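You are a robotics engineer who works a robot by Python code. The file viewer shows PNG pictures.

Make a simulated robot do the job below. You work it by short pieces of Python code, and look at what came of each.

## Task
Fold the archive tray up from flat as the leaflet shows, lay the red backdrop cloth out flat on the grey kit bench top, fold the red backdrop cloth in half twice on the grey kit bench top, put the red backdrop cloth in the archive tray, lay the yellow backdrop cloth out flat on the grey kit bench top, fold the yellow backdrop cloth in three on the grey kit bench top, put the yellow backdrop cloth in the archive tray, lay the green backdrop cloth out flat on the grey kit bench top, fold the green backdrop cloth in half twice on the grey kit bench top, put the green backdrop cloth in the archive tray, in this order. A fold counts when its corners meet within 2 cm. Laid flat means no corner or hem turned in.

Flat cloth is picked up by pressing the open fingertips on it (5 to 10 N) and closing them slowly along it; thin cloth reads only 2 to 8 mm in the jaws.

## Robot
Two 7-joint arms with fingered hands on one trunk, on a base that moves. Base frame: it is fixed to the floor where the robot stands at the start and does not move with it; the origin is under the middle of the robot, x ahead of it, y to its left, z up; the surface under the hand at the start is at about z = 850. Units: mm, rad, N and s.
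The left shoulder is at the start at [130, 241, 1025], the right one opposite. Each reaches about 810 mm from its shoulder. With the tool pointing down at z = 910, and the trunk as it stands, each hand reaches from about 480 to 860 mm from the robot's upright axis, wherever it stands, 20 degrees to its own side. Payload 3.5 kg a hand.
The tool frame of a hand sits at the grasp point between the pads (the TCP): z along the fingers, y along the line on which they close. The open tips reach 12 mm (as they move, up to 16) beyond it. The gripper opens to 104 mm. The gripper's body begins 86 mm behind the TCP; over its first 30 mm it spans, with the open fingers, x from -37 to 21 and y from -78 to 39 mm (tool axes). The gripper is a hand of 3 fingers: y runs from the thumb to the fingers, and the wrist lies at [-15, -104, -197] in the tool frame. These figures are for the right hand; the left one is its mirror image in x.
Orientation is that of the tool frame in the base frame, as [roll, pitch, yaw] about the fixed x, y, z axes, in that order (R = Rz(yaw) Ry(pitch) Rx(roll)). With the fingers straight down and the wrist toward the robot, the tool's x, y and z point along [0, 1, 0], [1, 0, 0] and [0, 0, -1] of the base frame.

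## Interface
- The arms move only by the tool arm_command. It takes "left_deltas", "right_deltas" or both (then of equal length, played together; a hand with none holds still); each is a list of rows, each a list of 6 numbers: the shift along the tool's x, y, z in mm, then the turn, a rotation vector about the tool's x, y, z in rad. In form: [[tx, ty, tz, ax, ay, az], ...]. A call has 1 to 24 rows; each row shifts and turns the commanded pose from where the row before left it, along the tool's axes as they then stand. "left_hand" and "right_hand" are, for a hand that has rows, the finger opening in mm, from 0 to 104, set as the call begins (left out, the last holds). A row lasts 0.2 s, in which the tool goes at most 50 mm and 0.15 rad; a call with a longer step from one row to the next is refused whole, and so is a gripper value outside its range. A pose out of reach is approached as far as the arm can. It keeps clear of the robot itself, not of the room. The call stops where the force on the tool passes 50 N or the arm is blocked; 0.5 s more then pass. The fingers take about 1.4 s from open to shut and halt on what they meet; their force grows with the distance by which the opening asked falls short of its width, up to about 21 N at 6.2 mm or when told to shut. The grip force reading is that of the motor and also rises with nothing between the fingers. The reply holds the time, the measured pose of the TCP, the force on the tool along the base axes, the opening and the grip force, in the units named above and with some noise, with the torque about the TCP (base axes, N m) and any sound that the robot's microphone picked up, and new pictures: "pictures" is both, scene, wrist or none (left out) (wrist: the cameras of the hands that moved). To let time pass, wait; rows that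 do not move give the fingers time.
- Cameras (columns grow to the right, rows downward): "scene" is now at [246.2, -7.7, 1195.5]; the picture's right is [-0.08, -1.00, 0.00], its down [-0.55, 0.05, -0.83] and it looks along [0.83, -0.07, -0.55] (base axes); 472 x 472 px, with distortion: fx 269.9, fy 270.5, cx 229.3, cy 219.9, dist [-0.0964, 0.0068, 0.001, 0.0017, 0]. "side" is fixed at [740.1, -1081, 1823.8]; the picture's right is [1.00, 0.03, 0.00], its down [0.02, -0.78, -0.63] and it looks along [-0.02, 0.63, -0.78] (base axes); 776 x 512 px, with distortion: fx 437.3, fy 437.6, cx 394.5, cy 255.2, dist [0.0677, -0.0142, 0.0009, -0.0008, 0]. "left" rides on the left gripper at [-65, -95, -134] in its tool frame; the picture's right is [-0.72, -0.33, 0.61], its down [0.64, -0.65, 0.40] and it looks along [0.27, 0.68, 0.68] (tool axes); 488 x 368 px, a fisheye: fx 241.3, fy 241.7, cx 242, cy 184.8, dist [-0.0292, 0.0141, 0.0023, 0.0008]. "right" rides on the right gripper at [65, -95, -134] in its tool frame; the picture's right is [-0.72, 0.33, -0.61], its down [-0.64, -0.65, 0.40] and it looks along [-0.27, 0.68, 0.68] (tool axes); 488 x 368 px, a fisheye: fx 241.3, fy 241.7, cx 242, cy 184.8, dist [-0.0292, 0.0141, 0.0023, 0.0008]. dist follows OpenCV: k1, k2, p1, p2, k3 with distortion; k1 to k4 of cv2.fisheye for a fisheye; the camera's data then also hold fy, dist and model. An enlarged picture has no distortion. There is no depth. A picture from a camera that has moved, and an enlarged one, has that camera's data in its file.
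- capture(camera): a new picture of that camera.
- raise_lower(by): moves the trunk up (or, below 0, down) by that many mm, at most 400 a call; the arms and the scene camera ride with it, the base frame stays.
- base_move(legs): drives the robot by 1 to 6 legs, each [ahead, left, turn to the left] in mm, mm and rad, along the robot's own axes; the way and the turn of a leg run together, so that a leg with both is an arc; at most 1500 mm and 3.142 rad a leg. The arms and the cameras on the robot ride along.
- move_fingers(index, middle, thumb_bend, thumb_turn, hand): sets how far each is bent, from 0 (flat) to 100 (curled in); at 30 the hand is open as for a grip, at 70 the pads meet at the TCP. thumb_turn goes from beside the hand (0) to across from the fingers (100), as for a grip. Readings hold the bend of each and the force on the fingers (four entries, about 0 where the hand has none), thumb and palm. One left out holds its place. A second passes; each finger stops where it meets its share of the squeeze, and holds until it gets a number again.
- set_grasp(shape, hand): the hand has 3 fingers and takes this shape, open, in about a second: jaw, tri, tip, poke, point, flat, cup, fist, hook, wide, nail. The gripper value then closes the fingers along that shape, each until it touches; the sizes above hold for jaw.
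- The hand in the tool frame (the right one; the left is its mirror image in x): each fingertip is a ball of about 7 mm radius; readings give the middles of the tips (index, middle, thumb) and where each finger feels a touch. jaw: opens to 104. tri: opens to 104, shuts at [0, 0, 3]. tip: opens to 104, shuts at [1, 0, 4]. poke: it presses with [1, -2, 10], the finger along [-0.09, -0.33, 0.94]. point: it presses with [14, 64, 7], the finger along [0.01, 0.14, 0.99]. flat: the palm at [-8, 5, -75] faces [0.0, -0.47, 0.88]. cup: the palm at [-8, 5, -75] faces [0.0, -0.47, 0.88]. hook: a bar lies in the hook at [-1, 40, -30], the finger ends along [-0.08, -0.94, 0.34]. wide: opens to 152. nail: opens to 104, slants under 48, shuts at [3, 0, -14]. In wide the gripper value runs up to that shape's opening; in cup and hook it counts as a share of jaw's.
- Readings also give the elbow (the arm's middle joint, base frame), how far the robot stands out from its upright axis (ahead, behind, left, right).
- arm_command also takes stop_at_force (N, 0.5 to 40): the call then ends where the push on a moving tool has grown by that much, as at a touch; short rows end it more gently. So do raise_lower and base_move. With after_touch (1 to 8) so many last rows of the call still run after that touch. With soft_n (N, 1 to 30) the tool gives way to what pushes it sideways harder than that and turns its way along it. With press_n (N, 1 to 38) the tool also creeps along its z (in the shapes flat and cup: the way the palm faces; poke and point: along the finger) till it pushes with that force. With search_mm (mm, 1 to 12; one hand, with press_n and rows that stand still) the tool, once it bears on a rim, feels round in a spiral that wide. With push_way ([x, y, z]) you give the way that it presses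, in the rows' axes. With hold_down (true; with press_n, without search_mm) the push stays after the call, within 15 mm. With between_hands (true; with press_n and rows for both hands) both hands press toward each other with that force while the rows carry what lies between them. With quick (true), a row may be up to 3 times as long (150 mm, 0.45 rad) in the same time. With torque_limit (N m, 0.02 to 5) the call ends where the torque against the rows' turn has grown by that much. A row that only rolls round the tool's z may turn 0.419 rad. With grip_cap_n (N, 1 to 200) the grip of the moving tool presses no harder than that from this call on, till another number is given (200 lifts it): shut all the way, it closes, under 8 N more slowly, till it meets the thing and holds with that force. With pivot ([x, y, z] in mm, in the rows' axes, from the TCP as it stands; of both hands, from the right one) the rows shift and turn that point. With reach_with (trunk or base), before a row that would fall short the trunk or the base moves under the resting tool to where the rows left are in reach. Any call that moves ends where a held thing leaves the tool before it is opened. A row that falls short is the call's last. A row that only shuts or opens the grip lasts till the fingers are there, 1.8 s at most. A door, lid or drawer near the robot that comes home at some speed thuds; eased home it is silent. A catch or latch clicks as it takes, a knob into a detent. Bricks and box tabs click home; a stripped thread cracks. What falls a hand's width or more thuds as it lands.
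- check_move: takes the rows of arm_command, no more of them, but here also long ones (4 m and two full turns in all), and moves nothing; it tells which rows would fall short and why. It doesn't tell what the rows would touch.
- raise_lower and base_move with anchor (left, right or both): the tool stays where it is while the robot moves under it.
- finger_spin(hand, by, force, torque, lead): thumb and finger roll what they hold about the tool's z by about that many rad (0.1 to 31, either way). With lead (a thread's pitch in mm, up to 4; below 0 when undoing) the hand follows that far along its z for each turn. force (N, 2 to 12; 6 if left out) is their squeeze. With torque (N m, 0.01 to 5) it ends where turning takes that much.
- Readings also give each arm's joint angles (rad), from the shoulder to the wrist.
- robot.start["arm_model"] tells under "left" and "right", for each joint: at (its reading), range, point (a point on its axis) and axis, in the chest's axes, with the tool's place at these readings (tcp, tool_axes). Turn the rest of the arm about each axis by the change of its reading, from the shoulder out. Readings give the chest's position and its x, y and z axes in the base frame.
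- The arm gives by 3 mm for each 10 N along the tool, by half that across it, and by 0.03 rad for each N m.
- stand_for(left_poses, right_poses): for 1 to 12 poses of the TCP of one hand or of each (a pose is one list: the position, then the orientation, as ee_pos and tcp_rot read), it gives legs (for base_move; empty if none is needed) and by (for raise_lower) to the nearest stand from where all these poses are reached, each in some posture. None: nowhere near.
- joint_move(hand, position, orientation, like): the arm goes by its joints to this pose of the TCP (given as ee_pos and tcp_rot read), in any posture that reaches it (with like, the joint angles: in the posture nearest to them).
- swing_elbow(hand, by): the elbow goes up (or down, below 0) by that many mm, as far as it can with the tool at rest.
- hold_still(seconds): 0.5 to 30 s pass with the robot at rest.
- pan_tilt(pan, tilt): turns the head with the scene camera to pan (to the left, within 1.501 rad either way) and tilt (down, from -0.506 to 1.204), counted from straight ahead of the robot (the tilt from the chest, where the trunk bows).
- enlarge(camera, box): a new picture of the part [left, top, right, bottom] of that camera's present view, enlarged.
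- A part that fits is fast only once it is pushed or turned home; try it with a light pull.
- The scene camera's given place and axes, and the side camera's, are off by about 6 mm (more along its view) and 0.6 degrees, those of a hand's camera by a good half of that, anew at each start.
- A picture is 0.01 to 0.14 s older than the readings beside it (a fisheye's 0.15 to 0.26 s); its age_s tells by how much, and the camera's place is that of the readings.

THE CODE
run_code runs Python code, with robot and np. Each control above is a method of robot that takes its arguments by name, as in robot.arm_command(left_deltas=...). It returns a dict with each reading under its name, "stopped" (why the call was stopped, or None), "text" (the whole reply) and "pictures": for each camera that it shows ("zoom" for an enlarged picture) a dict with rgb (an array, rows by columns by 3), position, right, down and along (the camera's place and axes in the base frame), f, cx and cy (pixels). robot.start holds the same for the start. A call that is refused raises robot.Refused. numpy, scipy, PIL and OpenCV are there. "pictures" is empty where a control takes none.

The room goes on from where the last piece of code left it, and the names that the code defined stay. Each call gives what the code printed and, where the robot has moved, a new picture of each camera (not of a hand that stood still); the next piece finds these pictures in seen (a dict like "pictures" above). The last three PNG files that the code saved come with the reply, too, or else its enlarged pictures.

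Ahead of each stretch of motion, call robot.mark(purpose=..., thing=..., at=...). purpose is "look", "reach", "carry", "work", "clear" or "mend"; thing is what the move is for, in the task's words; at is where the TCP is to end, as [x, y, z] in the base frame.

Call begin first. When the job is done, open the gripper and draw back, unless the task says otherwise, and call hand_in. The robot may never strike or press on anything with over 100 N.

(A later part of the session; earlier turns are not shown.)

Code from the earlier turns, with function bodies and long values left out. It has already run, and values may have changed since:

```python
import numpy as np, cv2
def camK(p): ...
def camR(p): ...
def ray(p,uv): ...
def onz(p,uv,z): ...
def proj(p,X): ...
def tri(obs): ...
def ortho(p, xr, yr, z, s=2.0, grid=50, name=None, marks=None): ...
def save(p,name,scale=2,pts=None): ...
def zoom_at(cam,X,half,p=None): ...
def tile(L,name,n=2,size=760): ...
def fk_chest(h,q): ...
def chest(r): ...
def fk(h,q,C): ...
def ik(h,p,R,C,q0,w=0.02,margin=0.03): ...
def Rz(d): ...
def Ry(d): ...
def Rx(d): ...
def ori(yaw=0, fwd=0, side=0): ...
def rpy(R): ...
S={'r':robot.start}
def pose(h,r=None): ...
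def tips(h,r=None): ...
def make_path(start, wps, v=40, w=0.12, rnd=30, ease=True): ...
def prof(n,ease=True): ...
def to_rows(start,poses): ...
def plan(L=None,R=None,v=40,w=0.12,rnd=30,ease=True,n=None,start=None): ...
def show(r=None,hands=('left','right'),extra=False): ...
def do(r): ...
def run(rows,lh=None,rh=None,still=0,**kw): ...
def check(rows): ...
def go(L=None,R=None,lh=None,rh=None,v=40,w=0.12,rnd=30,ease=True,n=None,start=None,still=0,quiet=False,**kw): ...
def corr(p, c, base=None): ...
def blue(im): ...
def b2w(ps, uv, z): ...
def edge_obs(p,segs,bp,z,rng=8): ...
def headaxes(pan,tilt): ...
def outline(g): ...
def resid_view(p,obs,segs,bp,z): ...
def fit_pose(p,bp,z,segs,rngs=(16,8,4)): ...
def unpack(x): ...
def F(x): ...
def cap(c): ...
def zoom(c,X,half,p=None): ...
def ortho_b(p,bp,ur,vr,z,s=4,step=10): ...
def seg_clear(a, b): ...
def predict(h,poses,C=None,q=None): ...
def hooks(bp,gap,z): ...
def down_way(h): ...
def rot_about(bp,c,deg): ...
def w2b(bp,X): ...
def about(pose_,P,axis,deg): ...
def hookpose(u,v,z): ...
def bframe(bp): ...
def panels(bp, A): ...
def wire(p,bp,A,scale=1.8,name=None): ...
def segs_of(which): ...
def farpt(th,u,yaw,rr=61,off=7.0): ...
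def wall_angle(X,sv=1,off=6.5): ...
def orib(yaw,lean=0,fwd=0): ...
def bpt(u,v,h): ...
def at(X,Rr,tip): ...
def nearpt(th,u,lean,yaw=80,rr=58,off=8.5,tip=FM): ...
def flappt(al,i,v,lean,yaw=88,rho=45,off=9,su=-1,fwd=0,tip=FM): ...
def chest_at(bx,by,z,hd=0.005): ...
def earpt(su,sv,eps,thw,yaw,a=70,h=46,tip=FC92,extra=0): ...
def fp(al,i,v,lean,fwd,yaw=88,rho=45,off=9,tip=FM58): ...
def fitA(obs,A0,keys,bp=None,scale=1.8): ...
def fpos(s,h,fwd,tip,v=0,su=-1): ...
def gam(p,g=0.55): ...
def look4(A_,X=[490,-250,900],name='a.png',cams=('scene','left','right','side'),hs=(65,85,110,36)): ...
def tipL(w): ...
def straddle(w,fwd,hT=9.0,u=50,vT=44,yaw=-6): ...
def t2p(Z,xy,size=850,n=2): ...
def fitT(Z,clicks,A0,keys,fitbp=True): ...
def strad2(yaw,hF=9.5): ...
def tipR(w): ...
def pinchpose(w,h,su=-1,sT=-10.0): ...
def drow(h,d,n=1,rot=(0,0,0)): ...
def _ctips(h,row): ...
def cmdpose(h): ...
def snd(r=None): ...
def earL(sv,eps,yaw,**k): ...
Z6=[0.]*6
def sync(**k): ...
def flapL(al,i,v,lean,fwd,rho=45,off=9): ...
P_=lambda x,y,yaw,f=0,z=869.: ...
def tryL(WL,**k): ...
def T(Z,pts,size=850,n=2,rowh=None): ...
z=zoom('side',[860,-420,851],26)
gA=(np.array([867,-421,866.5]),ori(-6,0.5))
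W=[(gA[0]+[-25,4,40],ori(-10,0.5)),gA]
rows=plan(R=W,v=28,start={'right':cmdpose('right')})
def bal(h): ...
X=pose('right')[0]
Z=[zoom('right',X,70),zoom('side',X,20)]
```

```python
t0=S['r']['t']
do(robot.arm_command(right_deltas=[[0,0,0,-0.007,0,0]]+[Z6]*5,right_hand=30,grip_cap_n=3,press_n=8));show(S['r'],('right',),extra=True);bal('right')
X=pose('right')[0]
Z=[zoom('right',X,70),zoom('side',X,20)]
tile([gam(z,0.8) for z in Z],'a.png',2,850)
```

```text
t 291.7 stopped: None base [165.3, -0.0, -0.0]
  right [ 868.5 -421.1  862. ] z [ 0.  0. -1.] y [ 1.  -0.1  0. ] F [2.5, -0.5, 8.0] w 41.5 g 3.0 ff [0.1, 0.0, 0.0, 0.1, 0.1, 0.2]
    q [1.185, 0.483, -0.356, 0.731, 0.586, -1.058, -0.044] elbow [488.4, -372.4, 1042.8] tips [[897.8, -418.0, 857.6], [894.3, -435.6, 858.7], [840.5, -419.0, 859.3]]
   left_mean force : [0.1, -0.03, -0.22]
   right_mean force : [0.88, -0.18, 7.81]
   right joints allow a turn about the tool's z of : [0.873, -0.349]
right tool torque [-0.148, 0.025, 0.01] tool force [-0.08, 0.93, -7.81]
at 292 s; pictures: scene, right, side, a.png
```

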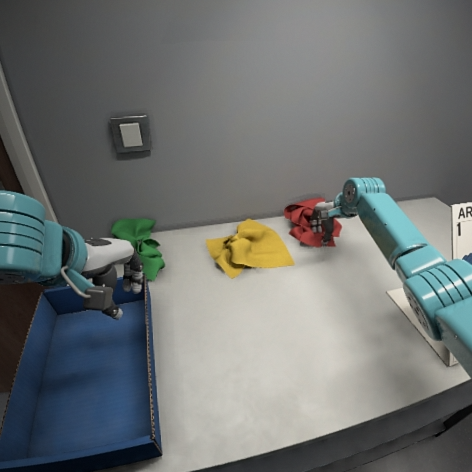

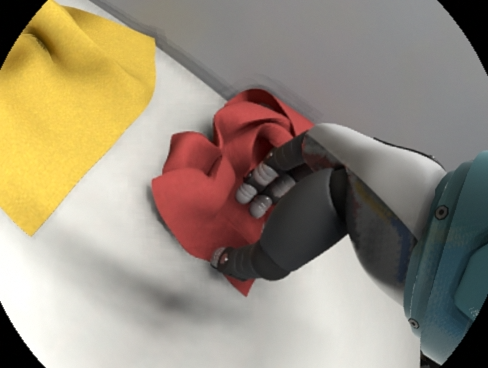

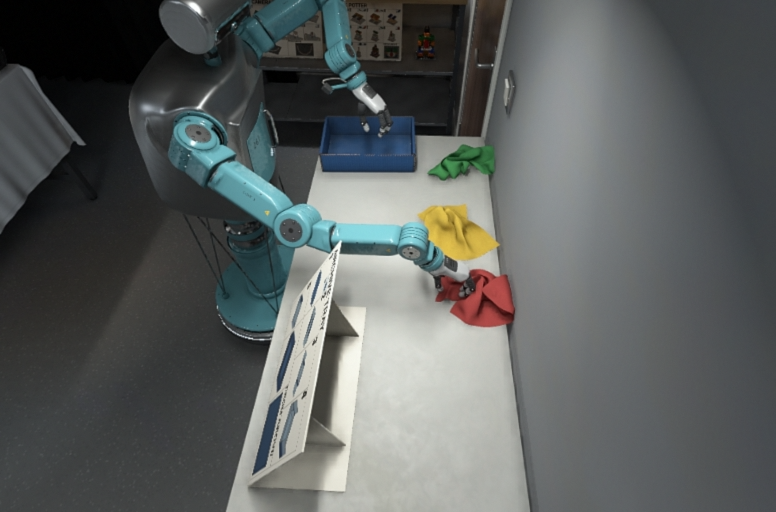

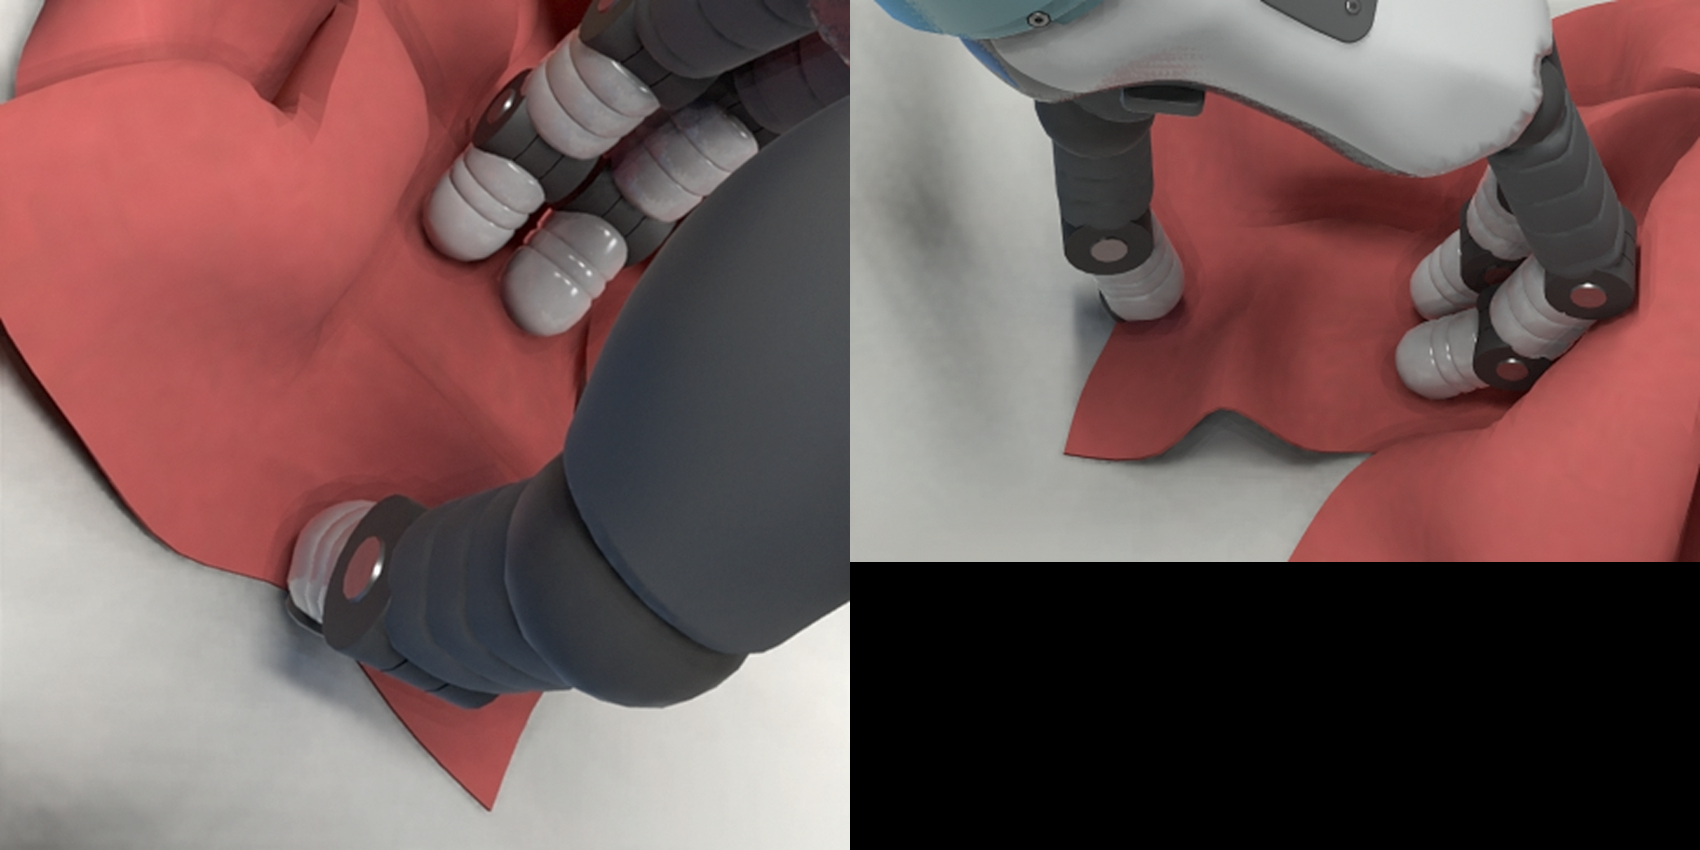

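```python
do(robot.arm_command(right_deltas=[[0,0,0,-0.005,0,0]]+[Z6]*6,right_hand=0,grip_cap_n=7.5,press_n=7));show(S['r'],('right',),extra=True);bal('right')
X=pose('right')[0]
Z=[zoom('right',X,70),zoom('side',X,20)]
tile([gam(z,0.8) for z in Z],'a.png',2,850)
```

```text
t 293.6 stopped: None base [165.3, -0.0, -0.0]
  right [ 867.7 -421.   860.7] z [ 0.  0. -1.] y [ 1.  -0.1  0. ] F [2.1, -0.6, 5.6] w 20.0 g 7.7 ff [0.0, 0.1, 0.0, 0.0, 0.0, 0.0]
    q [1.175, 0.489, -0.353, 0.747, 0.588, -1.054, -0.042] elbow [485.3, -372.7, 1042.9] tips [[882.7, -416.4, 857.7], [880.6, -433.2, 857.9], [857.7, -419.3, 860.7]]
   left_mean force : [0.03, -0.24, 0.29]
   right_mean force : [1.47, -0.03, 6.38]
   right joints allow a turn about the tool's z of : [0.873, -0.349]
right tool torque [-0.088, 0.029, -0.02] tool force [0.13, 1.54, -6.36]
at 294 s; pictures: scene, right, side, a.png
```

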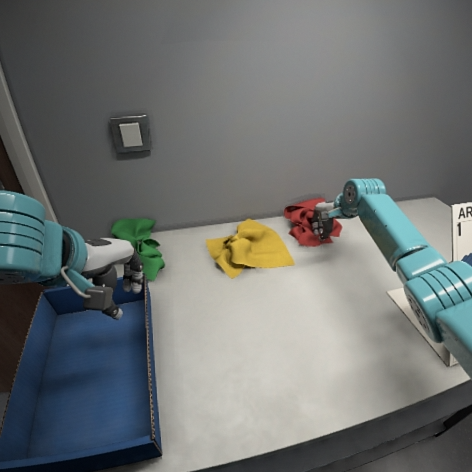

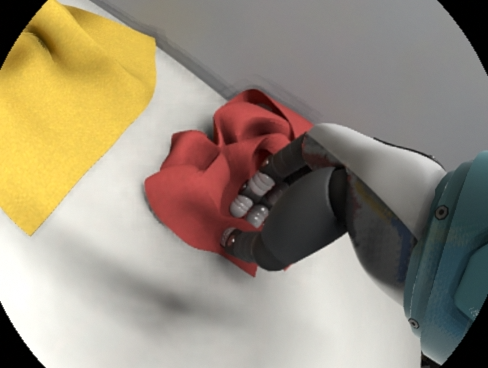

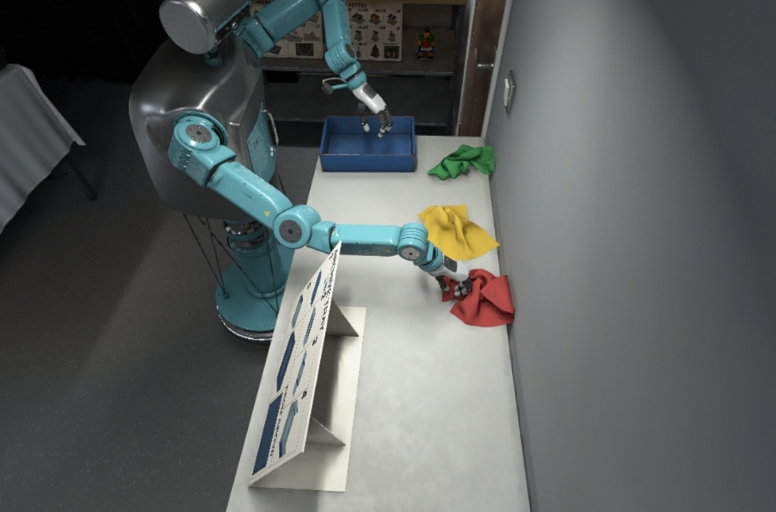

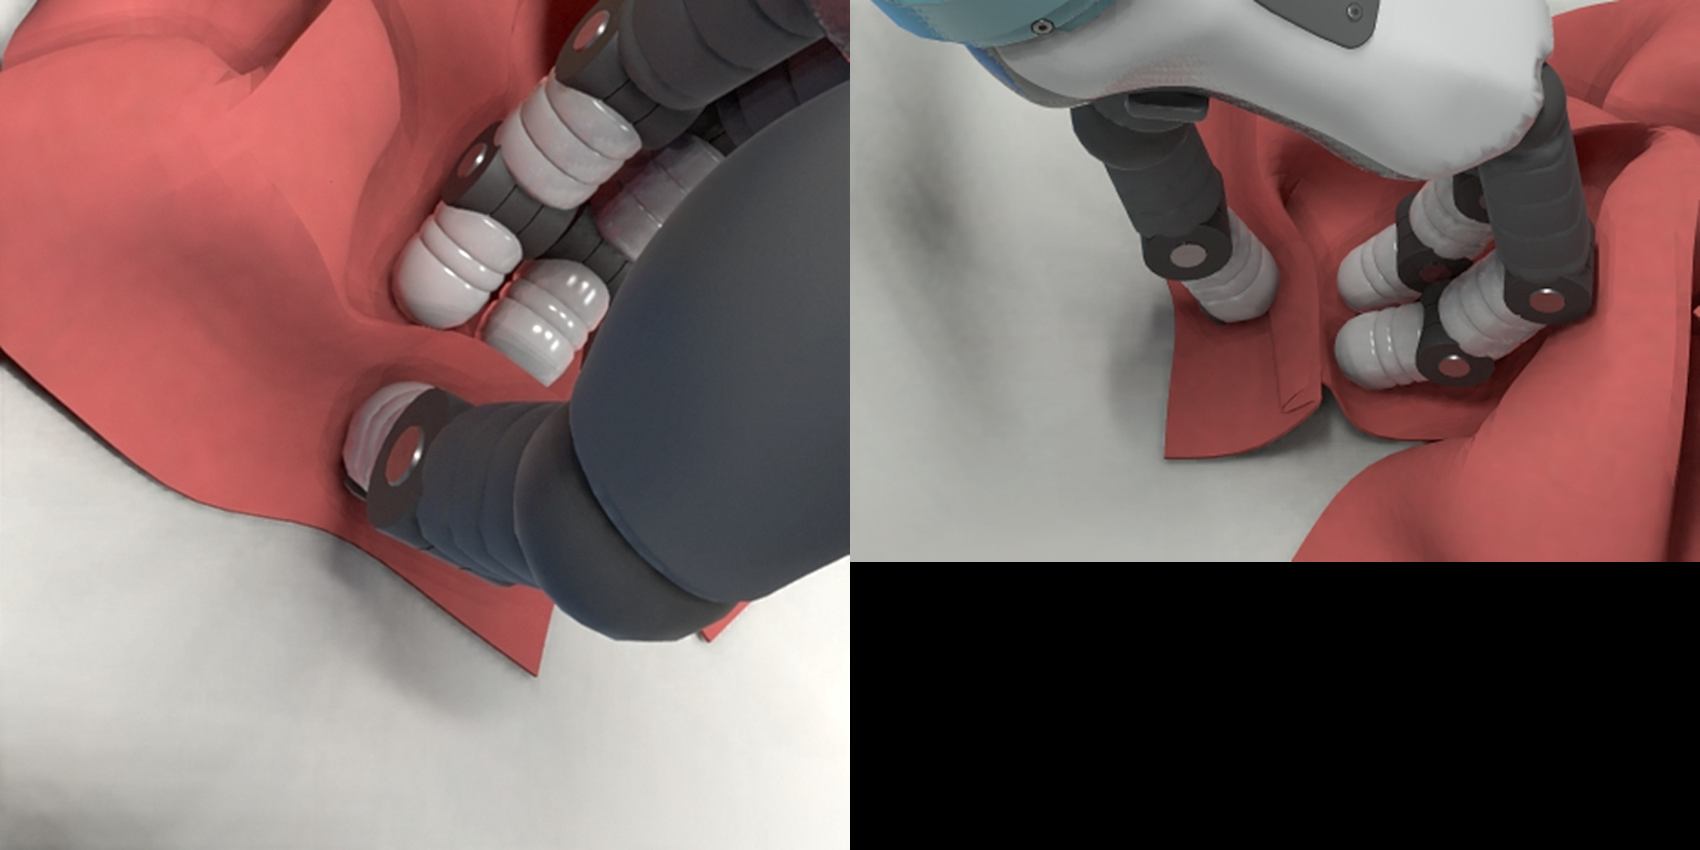

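```python
do(robot.arm_command(right_deltas=[Z6]*4,right_hand=0,grip_cap_n=200,press_n=5));show(S['r'],('right',),extra=True);bal('right')
X=pose('right')[0]
Z=[zoom('right',X,70),zoom('side',X,20)]
robot.mark(purpose='carry',thing='red backdrop cloth',at=[790,-395,940])
p_,R_=pose('right')
go(R=[(p_+[-6,2,28],R_),(np.array([800,-400,930.]),ori(-12))],v=22,start={'right':cmdpose('right')})
X=pose('right')[0]
Z+=[zoom('right',X,80),zoom('side',X+[40,0,-20],36)]
tile([gam(z,0.8) for z in Z],'a.png',2,850)
```

```text
t 295.0 stopped: None base [165.3, -0.0, -0.0]
  right [ 867.1 -421.1  861.1] z [ 0. -0. -1.] y [ 1.  -0.1  0. ] F [0.0, -0.7, 5.4] w 7.8 g 20.6 ff [0.0, 0.1, 0.1, 0.1, 0.0, 0.0]
    q [1.175, 0.489, -0.353, 0.745, 0.586, -1.056, -0.042] elbow [485.9, -372.6, 1039.3] tips [[876.1, -416.7, 858.4], [873.7, -433.2, 857.9], [862.6, -419.0, 860.4]]
   left_mean force : [0.37, -0.11, -0.05]
   right_mean force : [0.84, 0.25, 4.88]
   right joints allow a turn about the tool's z of : [0.873, -0.349]
right tool torque [-0.071, -0.003, -0.02] tool force [0.33, 0.85, -4.87]
t 296.9 stopped: None base [165.3, -0.0, -0.0]
  right [ 801.1 -399.9  930.6] z [-0. -0. -1.] y [ 1.  -0.2 -0. ] F [-0.4, -0.1, -0.4] w 4.4 g 20.8 ff [0.1, 0.1, 0.1, 0.0, 0.1, 0.1]
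   right joints allow a turn about the tool's z of : [1.571, -1.222]
at 297 s; pictures: scene, right, side, a.png
```

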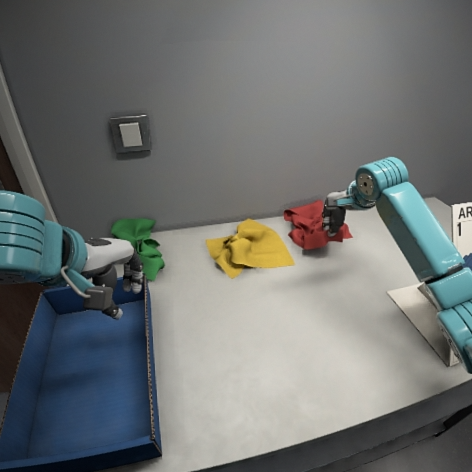

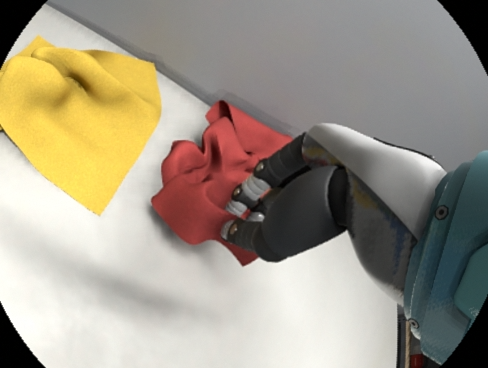

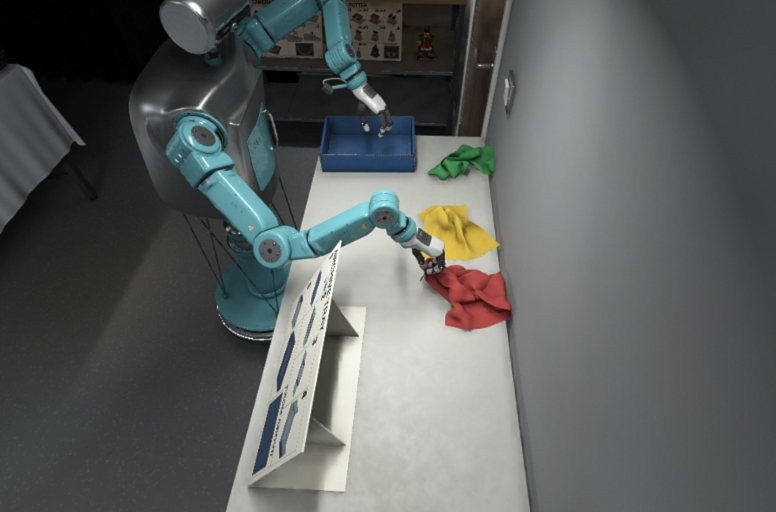

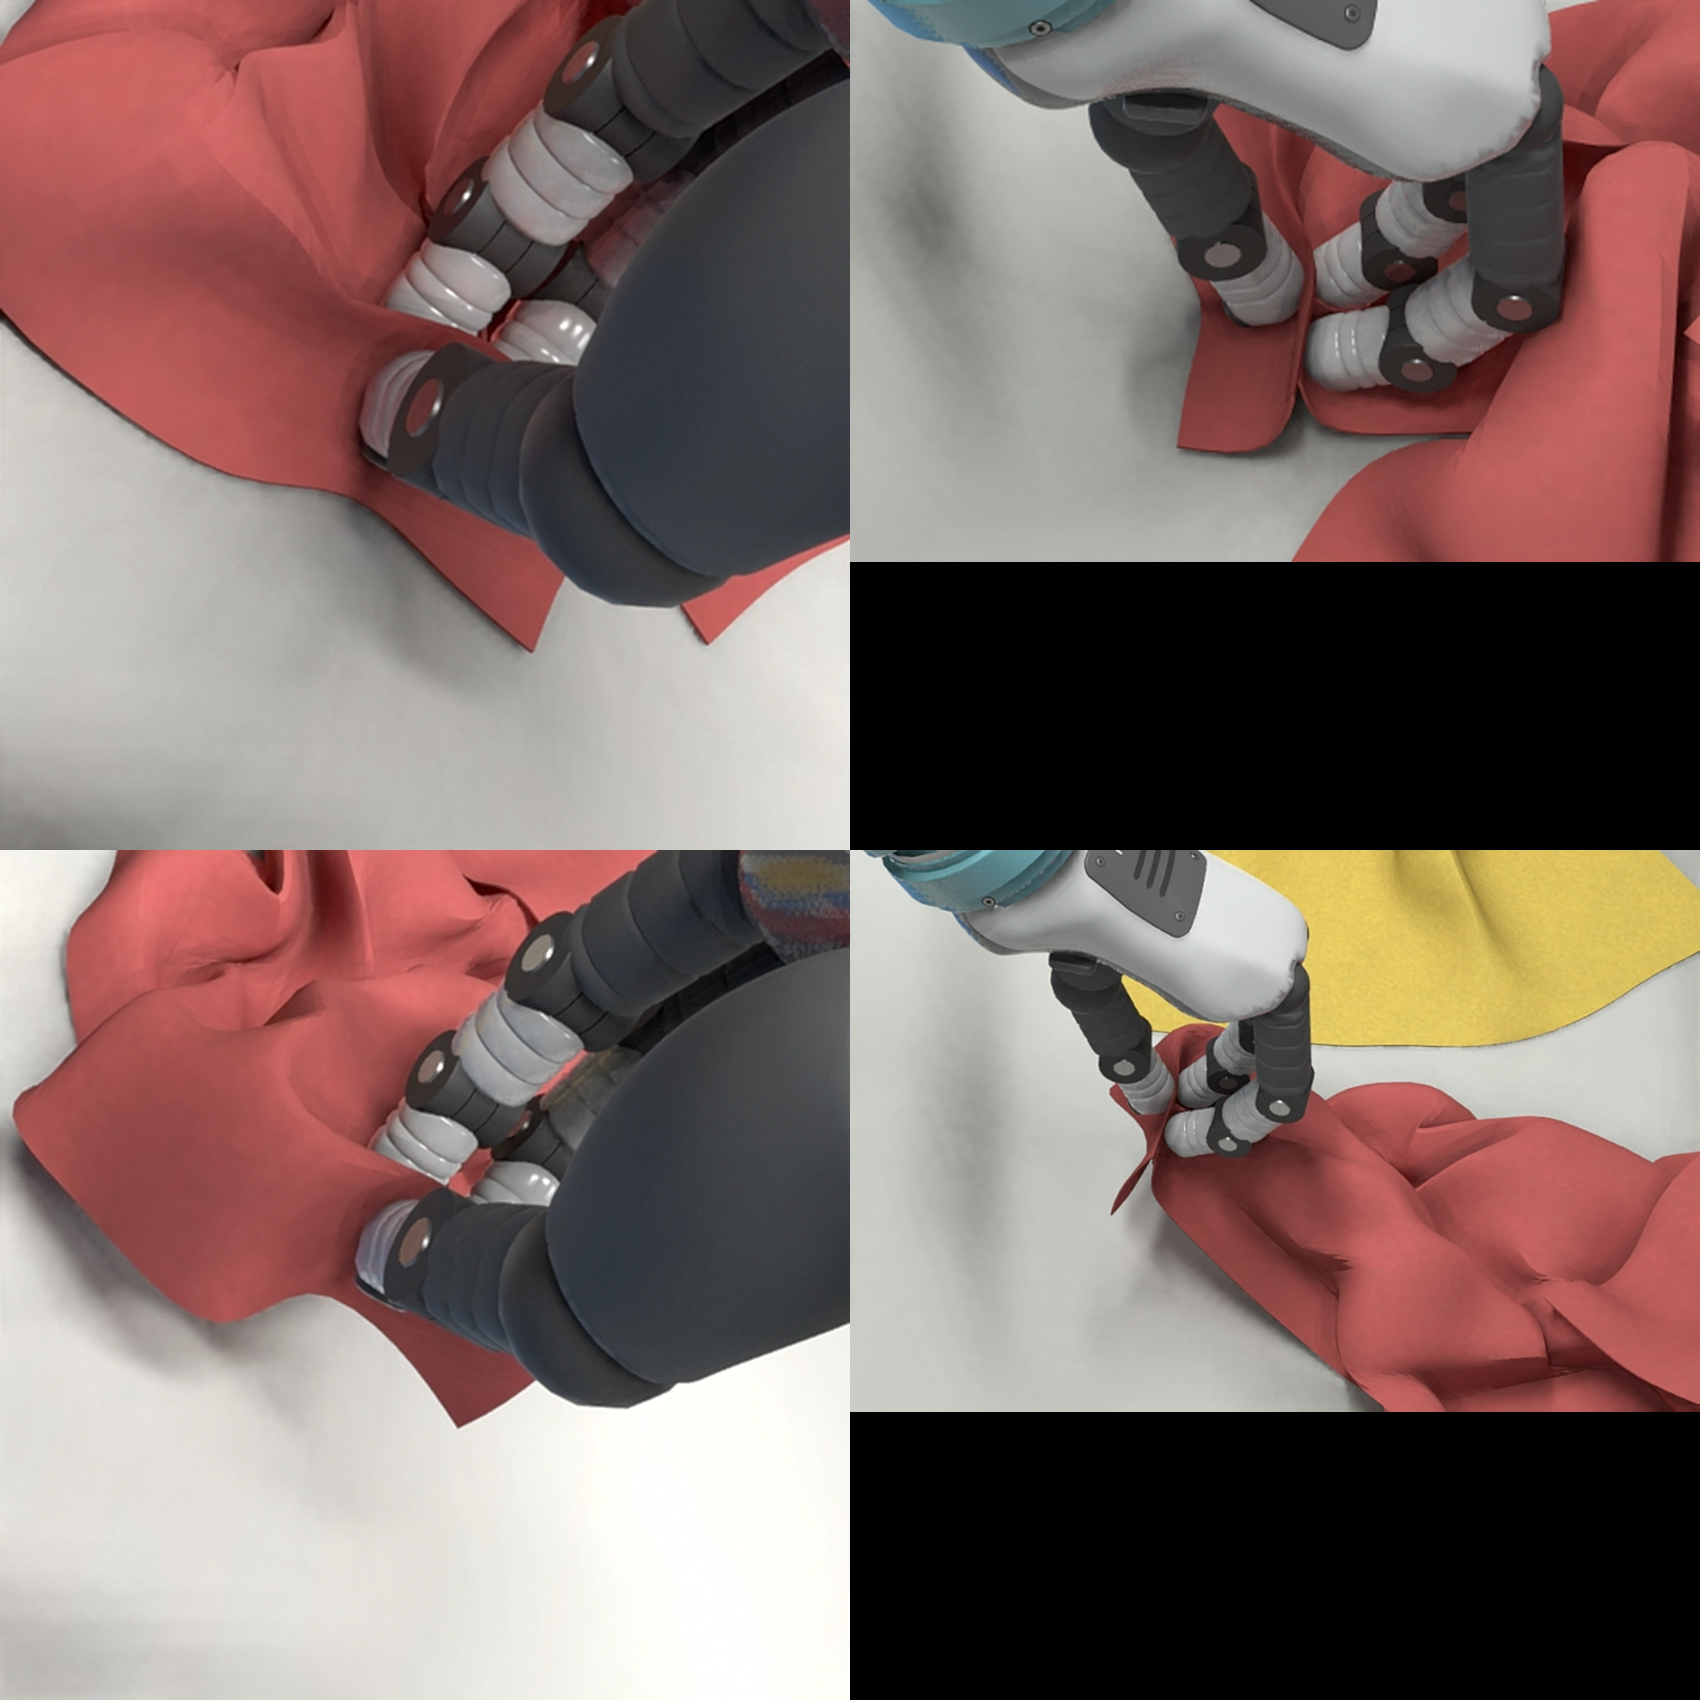

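```python
W=[(np.array([735,-372,1060.]),ori(-8,15)),(np.array([695,-300,1195.]),ori(10,33)),(np.array([680,-150,1255.]),ori(35,45))]
predict('right',W)
rows=plan(R=W,v=36,rnd=60,start={'right':cmdpose('right')});print(len(rows['right']),check(rows))
robot.mark(purpose='carry',thing='red backdrop cloth',at=[615,-270,1255])
run(rows);show(S['r'],('right',),extra=True)
print(S['r']['stands out'])
```

```text
right [ 735. -372. 1060.] err 0.0 0.0 q [0.89, 0.76, -0.12, 1.98, 0.61, -1.66, 0.44] elbow [ 410.8 -446.  1017.5] wrist [ 582.4 -365.8 1223.5] leaflet 120
right [ 695. -300. 1195.] err 0.0 0.0 q [1.07, 0.74, -0.01, 2.19, 0.85, -1.66, 0.37] elbow [ 436.3 -443.7 1049.6] wrist [ 505.5 -348.7 1303.5] leaflet 120
right [ 680. -150. 1255.] err 0.0 0.0 q [1.23, 0.48, -0.13, 2.19, 0.96, -1.51, 0.31] elbow [ 491.  -377.4 1057.5] wrist [ 513.9 -284.7 1320.6] leaflet 122
15 every row is in reach
right fingertips at the last pose, as now bent (base frame): [[681.0, -139.0, 1258.0], [693.0, -155.0, 1258.0], [675.0, -150.0, 1250.0]]
t 300.5 stopped: None base [165.3, -0.0, -0.0]
  right [ 677.  -149.3 1254. ] z [ 0.6  0.4 -0.7] y [0.6 0.4 0.7] F [0.3, 0.0, 0.7] w 4.2 g 20.5 ff [0.1, 0.1, 0.1, 0.1, 0.0, 0.0]
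    q [1.229, 0.511, -0.148, 2.199, 0.979, -1.489, 0.335] elbow [487.7, -383.9, 1059.5] tips [[677.9, -138.9, 1257.6], [689.1, -154.3, 1256.7], [672.5, -148.4, 1248.4]]
   right joints allow a turn about the tool's z of : [2.269, -3.491]
[542.0, 240.0, 459.0, 454.0]
at 301 s; pictures: scene, right, side
```

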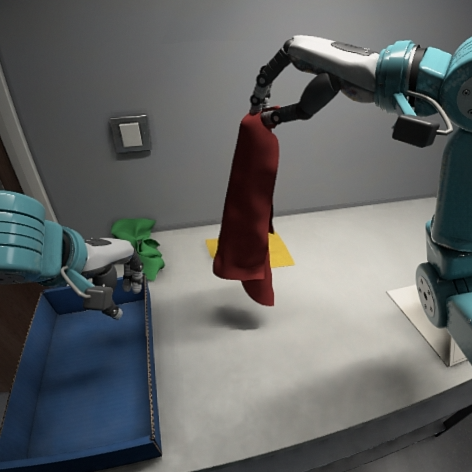

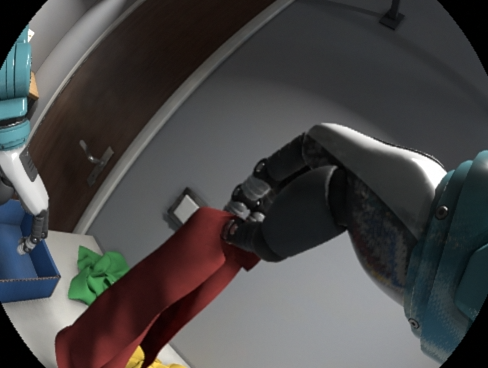

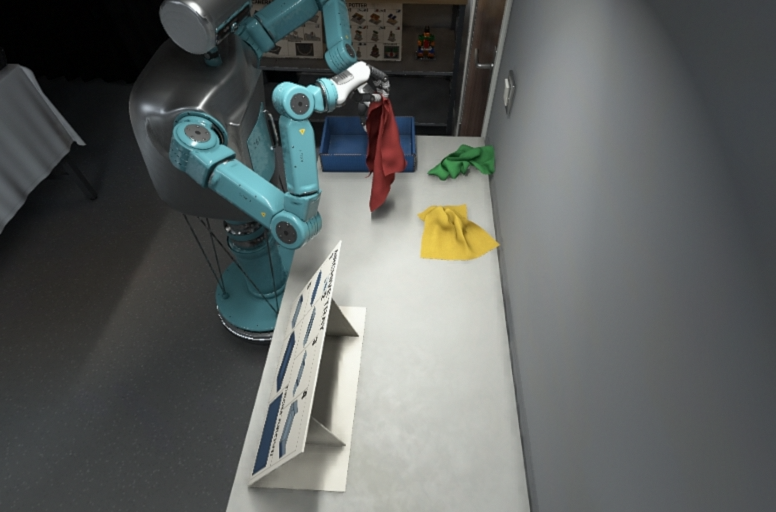

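```python
do(robot.base_move(legs=[[-70,-120,0]]))
show(S['r'],extra=True)
X=pose('right')[0]+[0,0,-230]
Z=[zoom('scene',X,100),zoom('left',X,110),zoom('right',X,95),zoom('side',X,50)]
tile([gam(z,0.6) for z in Z],'a.png',2,850)
```

```text
t 307.0 stopped: None base [95.6, -116.3, 0.001]
  left [ 572.2  -44.1 1001.4] z [ 0.  0. -1.] y [ 0.9 -0.4  0. ] F [-0.4, -0.2, 1.0] w 36.2 g 0.1 ff [0.0, 0.0, 0.0, 0.1, 0.1, 0.1]
    q [2.197, 0.606, -1.967, 2.128, 1.197, -0.977, 1.25] elbow [410.8, 274.7, 1269.3] tips [[592.1, -60.7, 997.5], [599.6, -44.4, 996.8], [549.1, -32.3, 998.4]]
  right [ 608.4 -266.9 1254.4] z [ 0.6  0.4 -0.7] y [0.6 0.4 0.7] F [0.6, -0.3, -0.6] w 4.2 g 20.8 ff [0.1, 0.1, 0.0, 0.0, 0.0, 0.0]
    q [1.229, 0.513, -0.145, 2.199, 0.981, -1.489, 0.335] elbow [418.8, -502.2, 1058.9] tips [[609.3, -256.5, 1258.0], [620.5, -271.9, 1257.1], [603.9, -266.0, 1248.8]]
at 312 s; pictures: scene, right, left, side, a.png
```

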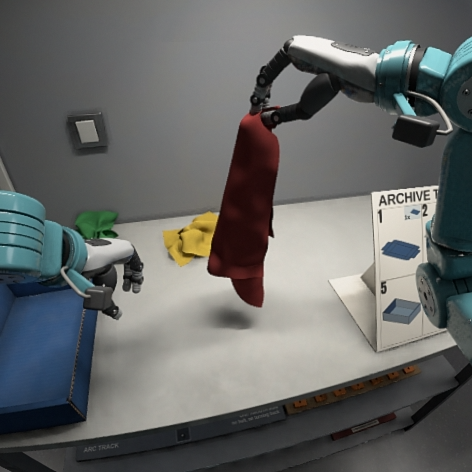

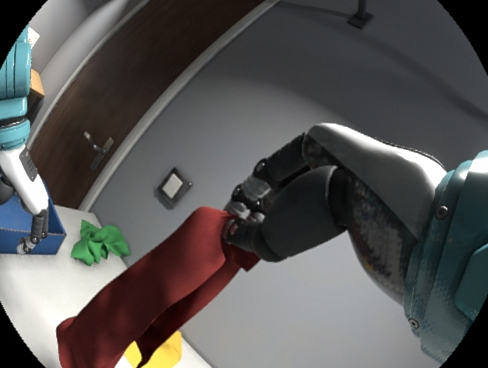

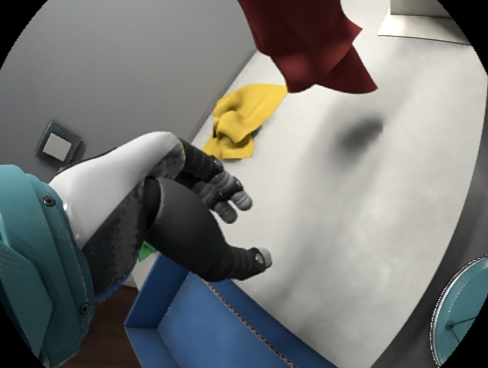

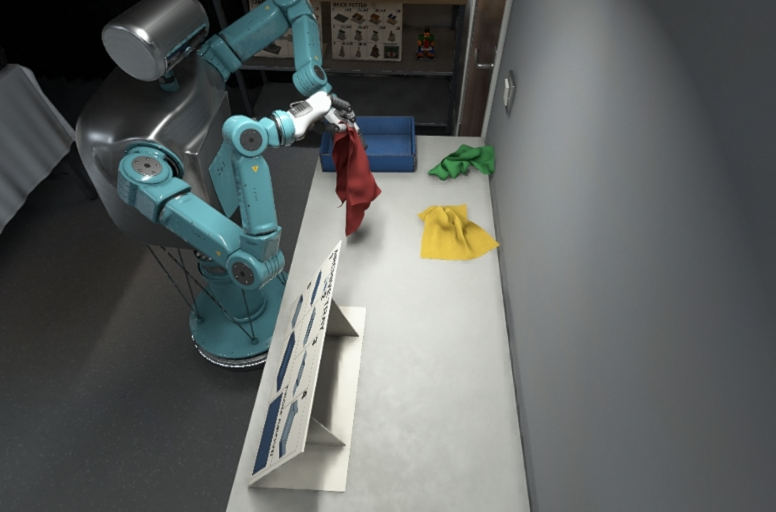

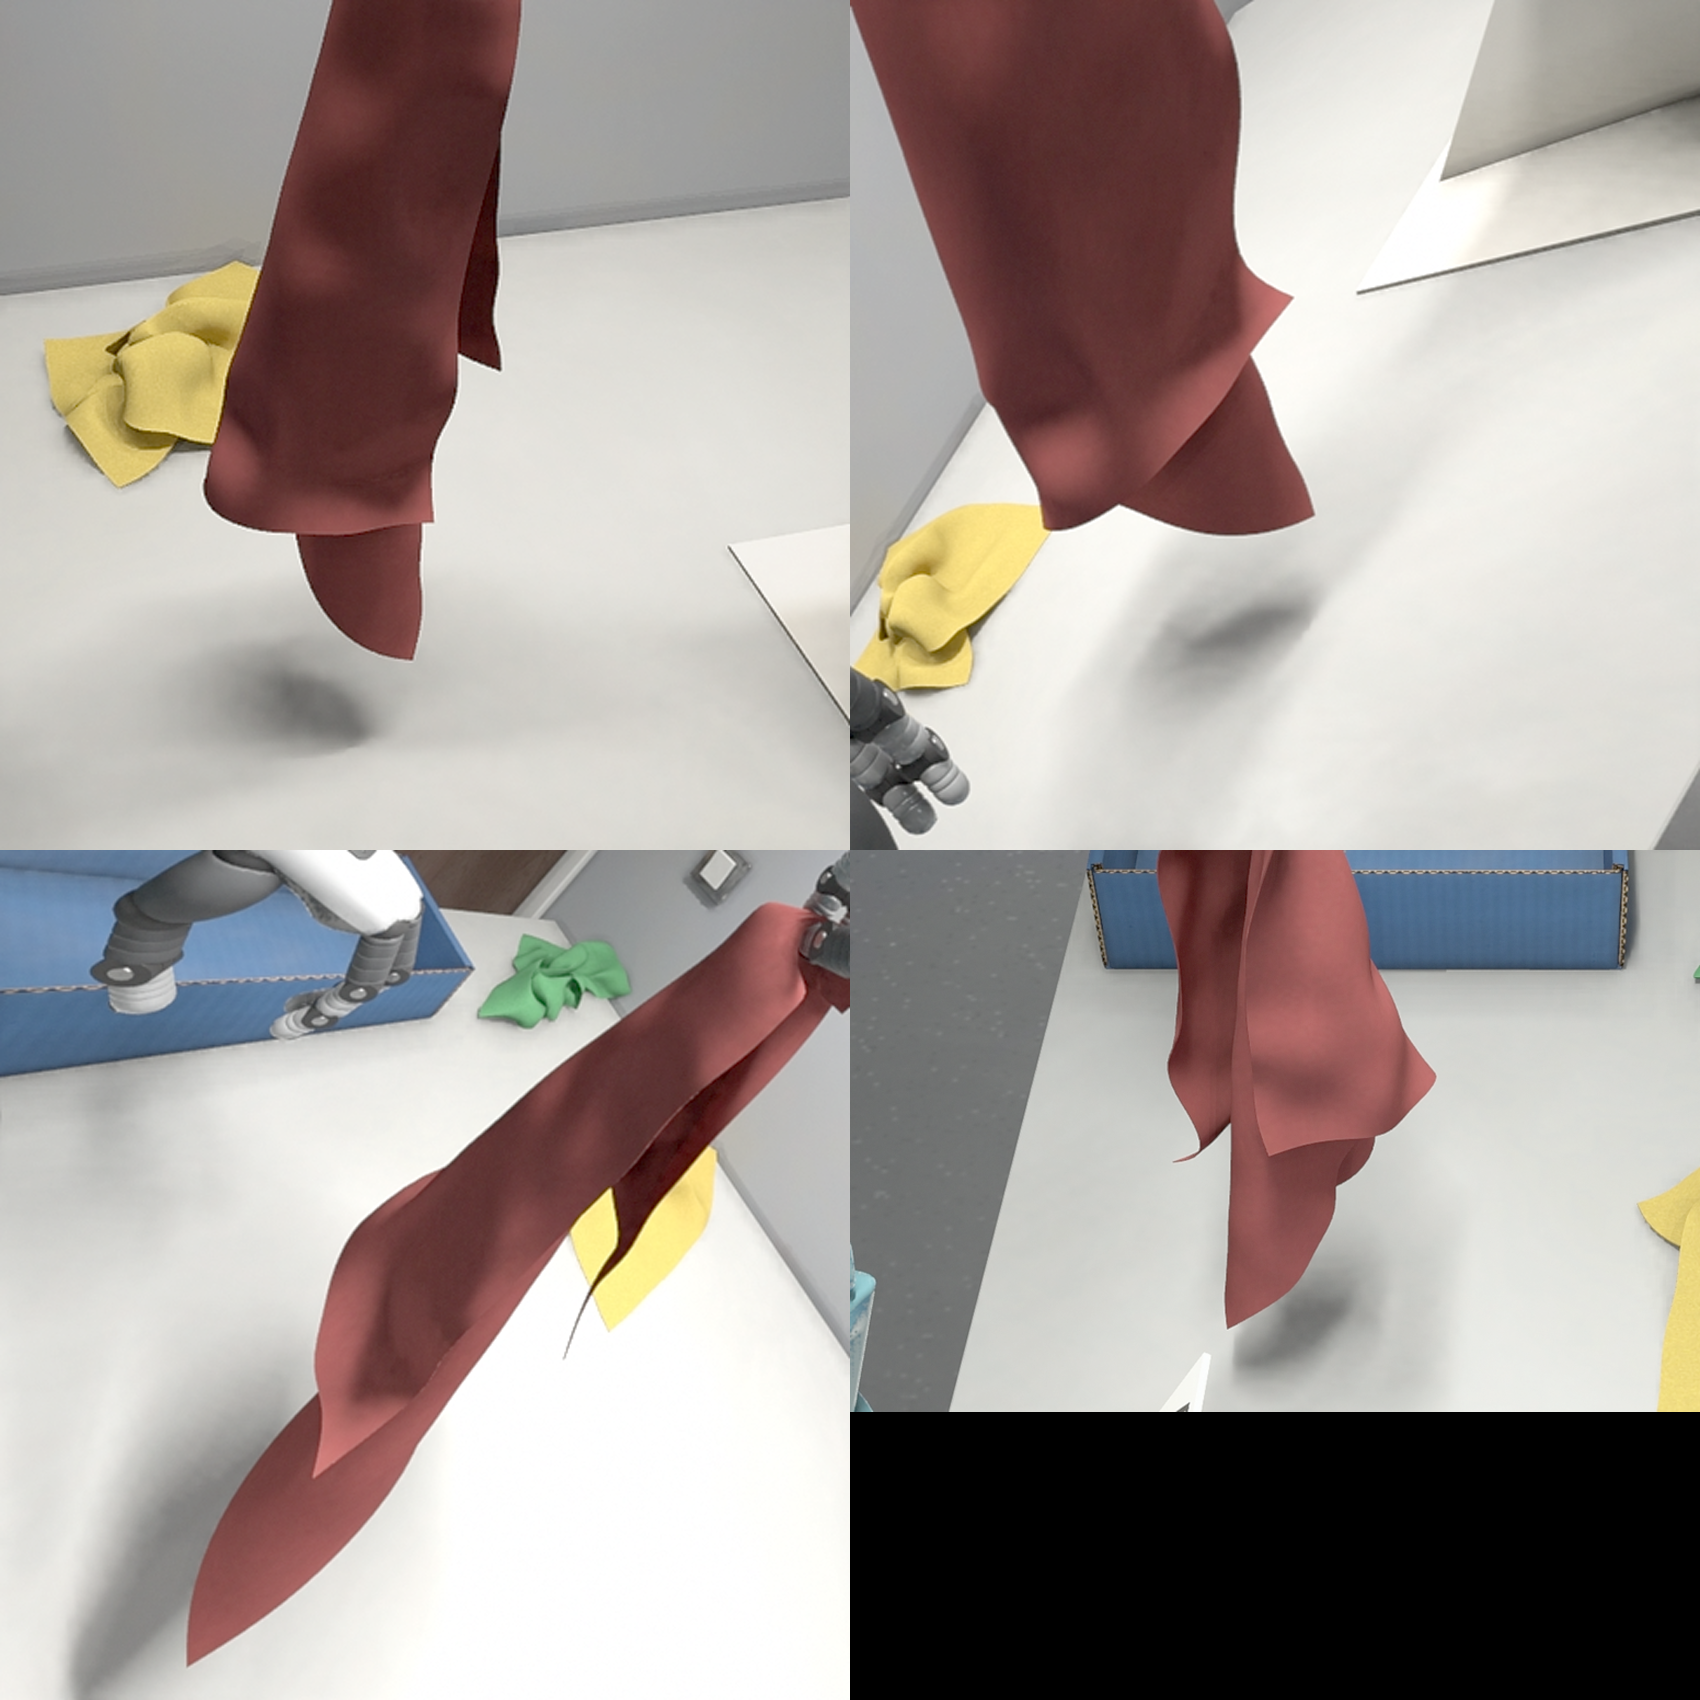

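```python
hD=T(Z,[(433,522),(1293,297),(314,1478),(1173,1161)])
hB=T(Z,[(501,371),(564,1359),(1268,1156)])
hC=T(Z,[(413,660),(1314,515),(187,1666),(1227,1328)])
P=pose('right')[0];print([np.linalg.norm(P-x).round() for x in (hD,hB,hC)])
# near panel: bottom edge and its free side edge
T(Z,[(456,390),(1240,250)]);T(Z,[(205,490),(1045,528)])
X=hD
Z=[zoom('scene',X,55),zoom('left',X,60),zoom('right',X,55),zoom('side',X,25)]
tile([gam(z,0.6) for z in Z],'a.png',2,850)
```

```text
[ 564.3 -262.3 1005.3] [5.4 2.3 2.8 5.9] [[708.0, -316.3], [694.1, -487.5], [634.4, -241.4], [524.8, -112.2]]
[ 610.2 -300.3 1045.2] [1.  1.6 0.6] [[833.2, -409.0], [754.5, -293.2], [577.1, -106.9]]
[ 579.2 -267.1  893.5] [8.6 2.3 3.5 5.6] [[617.6, -274.7], [598.2, -300.2], [594.8, -266.5], [566.9, -233.8]]
[np.float64(253.0), np.float64(212.0), np.float64(362.0)]
[ 602.1 -281.9 1024.2] [15.3 15.3] [[821.0, -371.3], [768.5, -561.5]]
[ 623.7 -173.7  994.6] [2.3 2.3] [[766.6, -188.9], [799.2, -285.5]]
at 312 s; pictures: a.png
```

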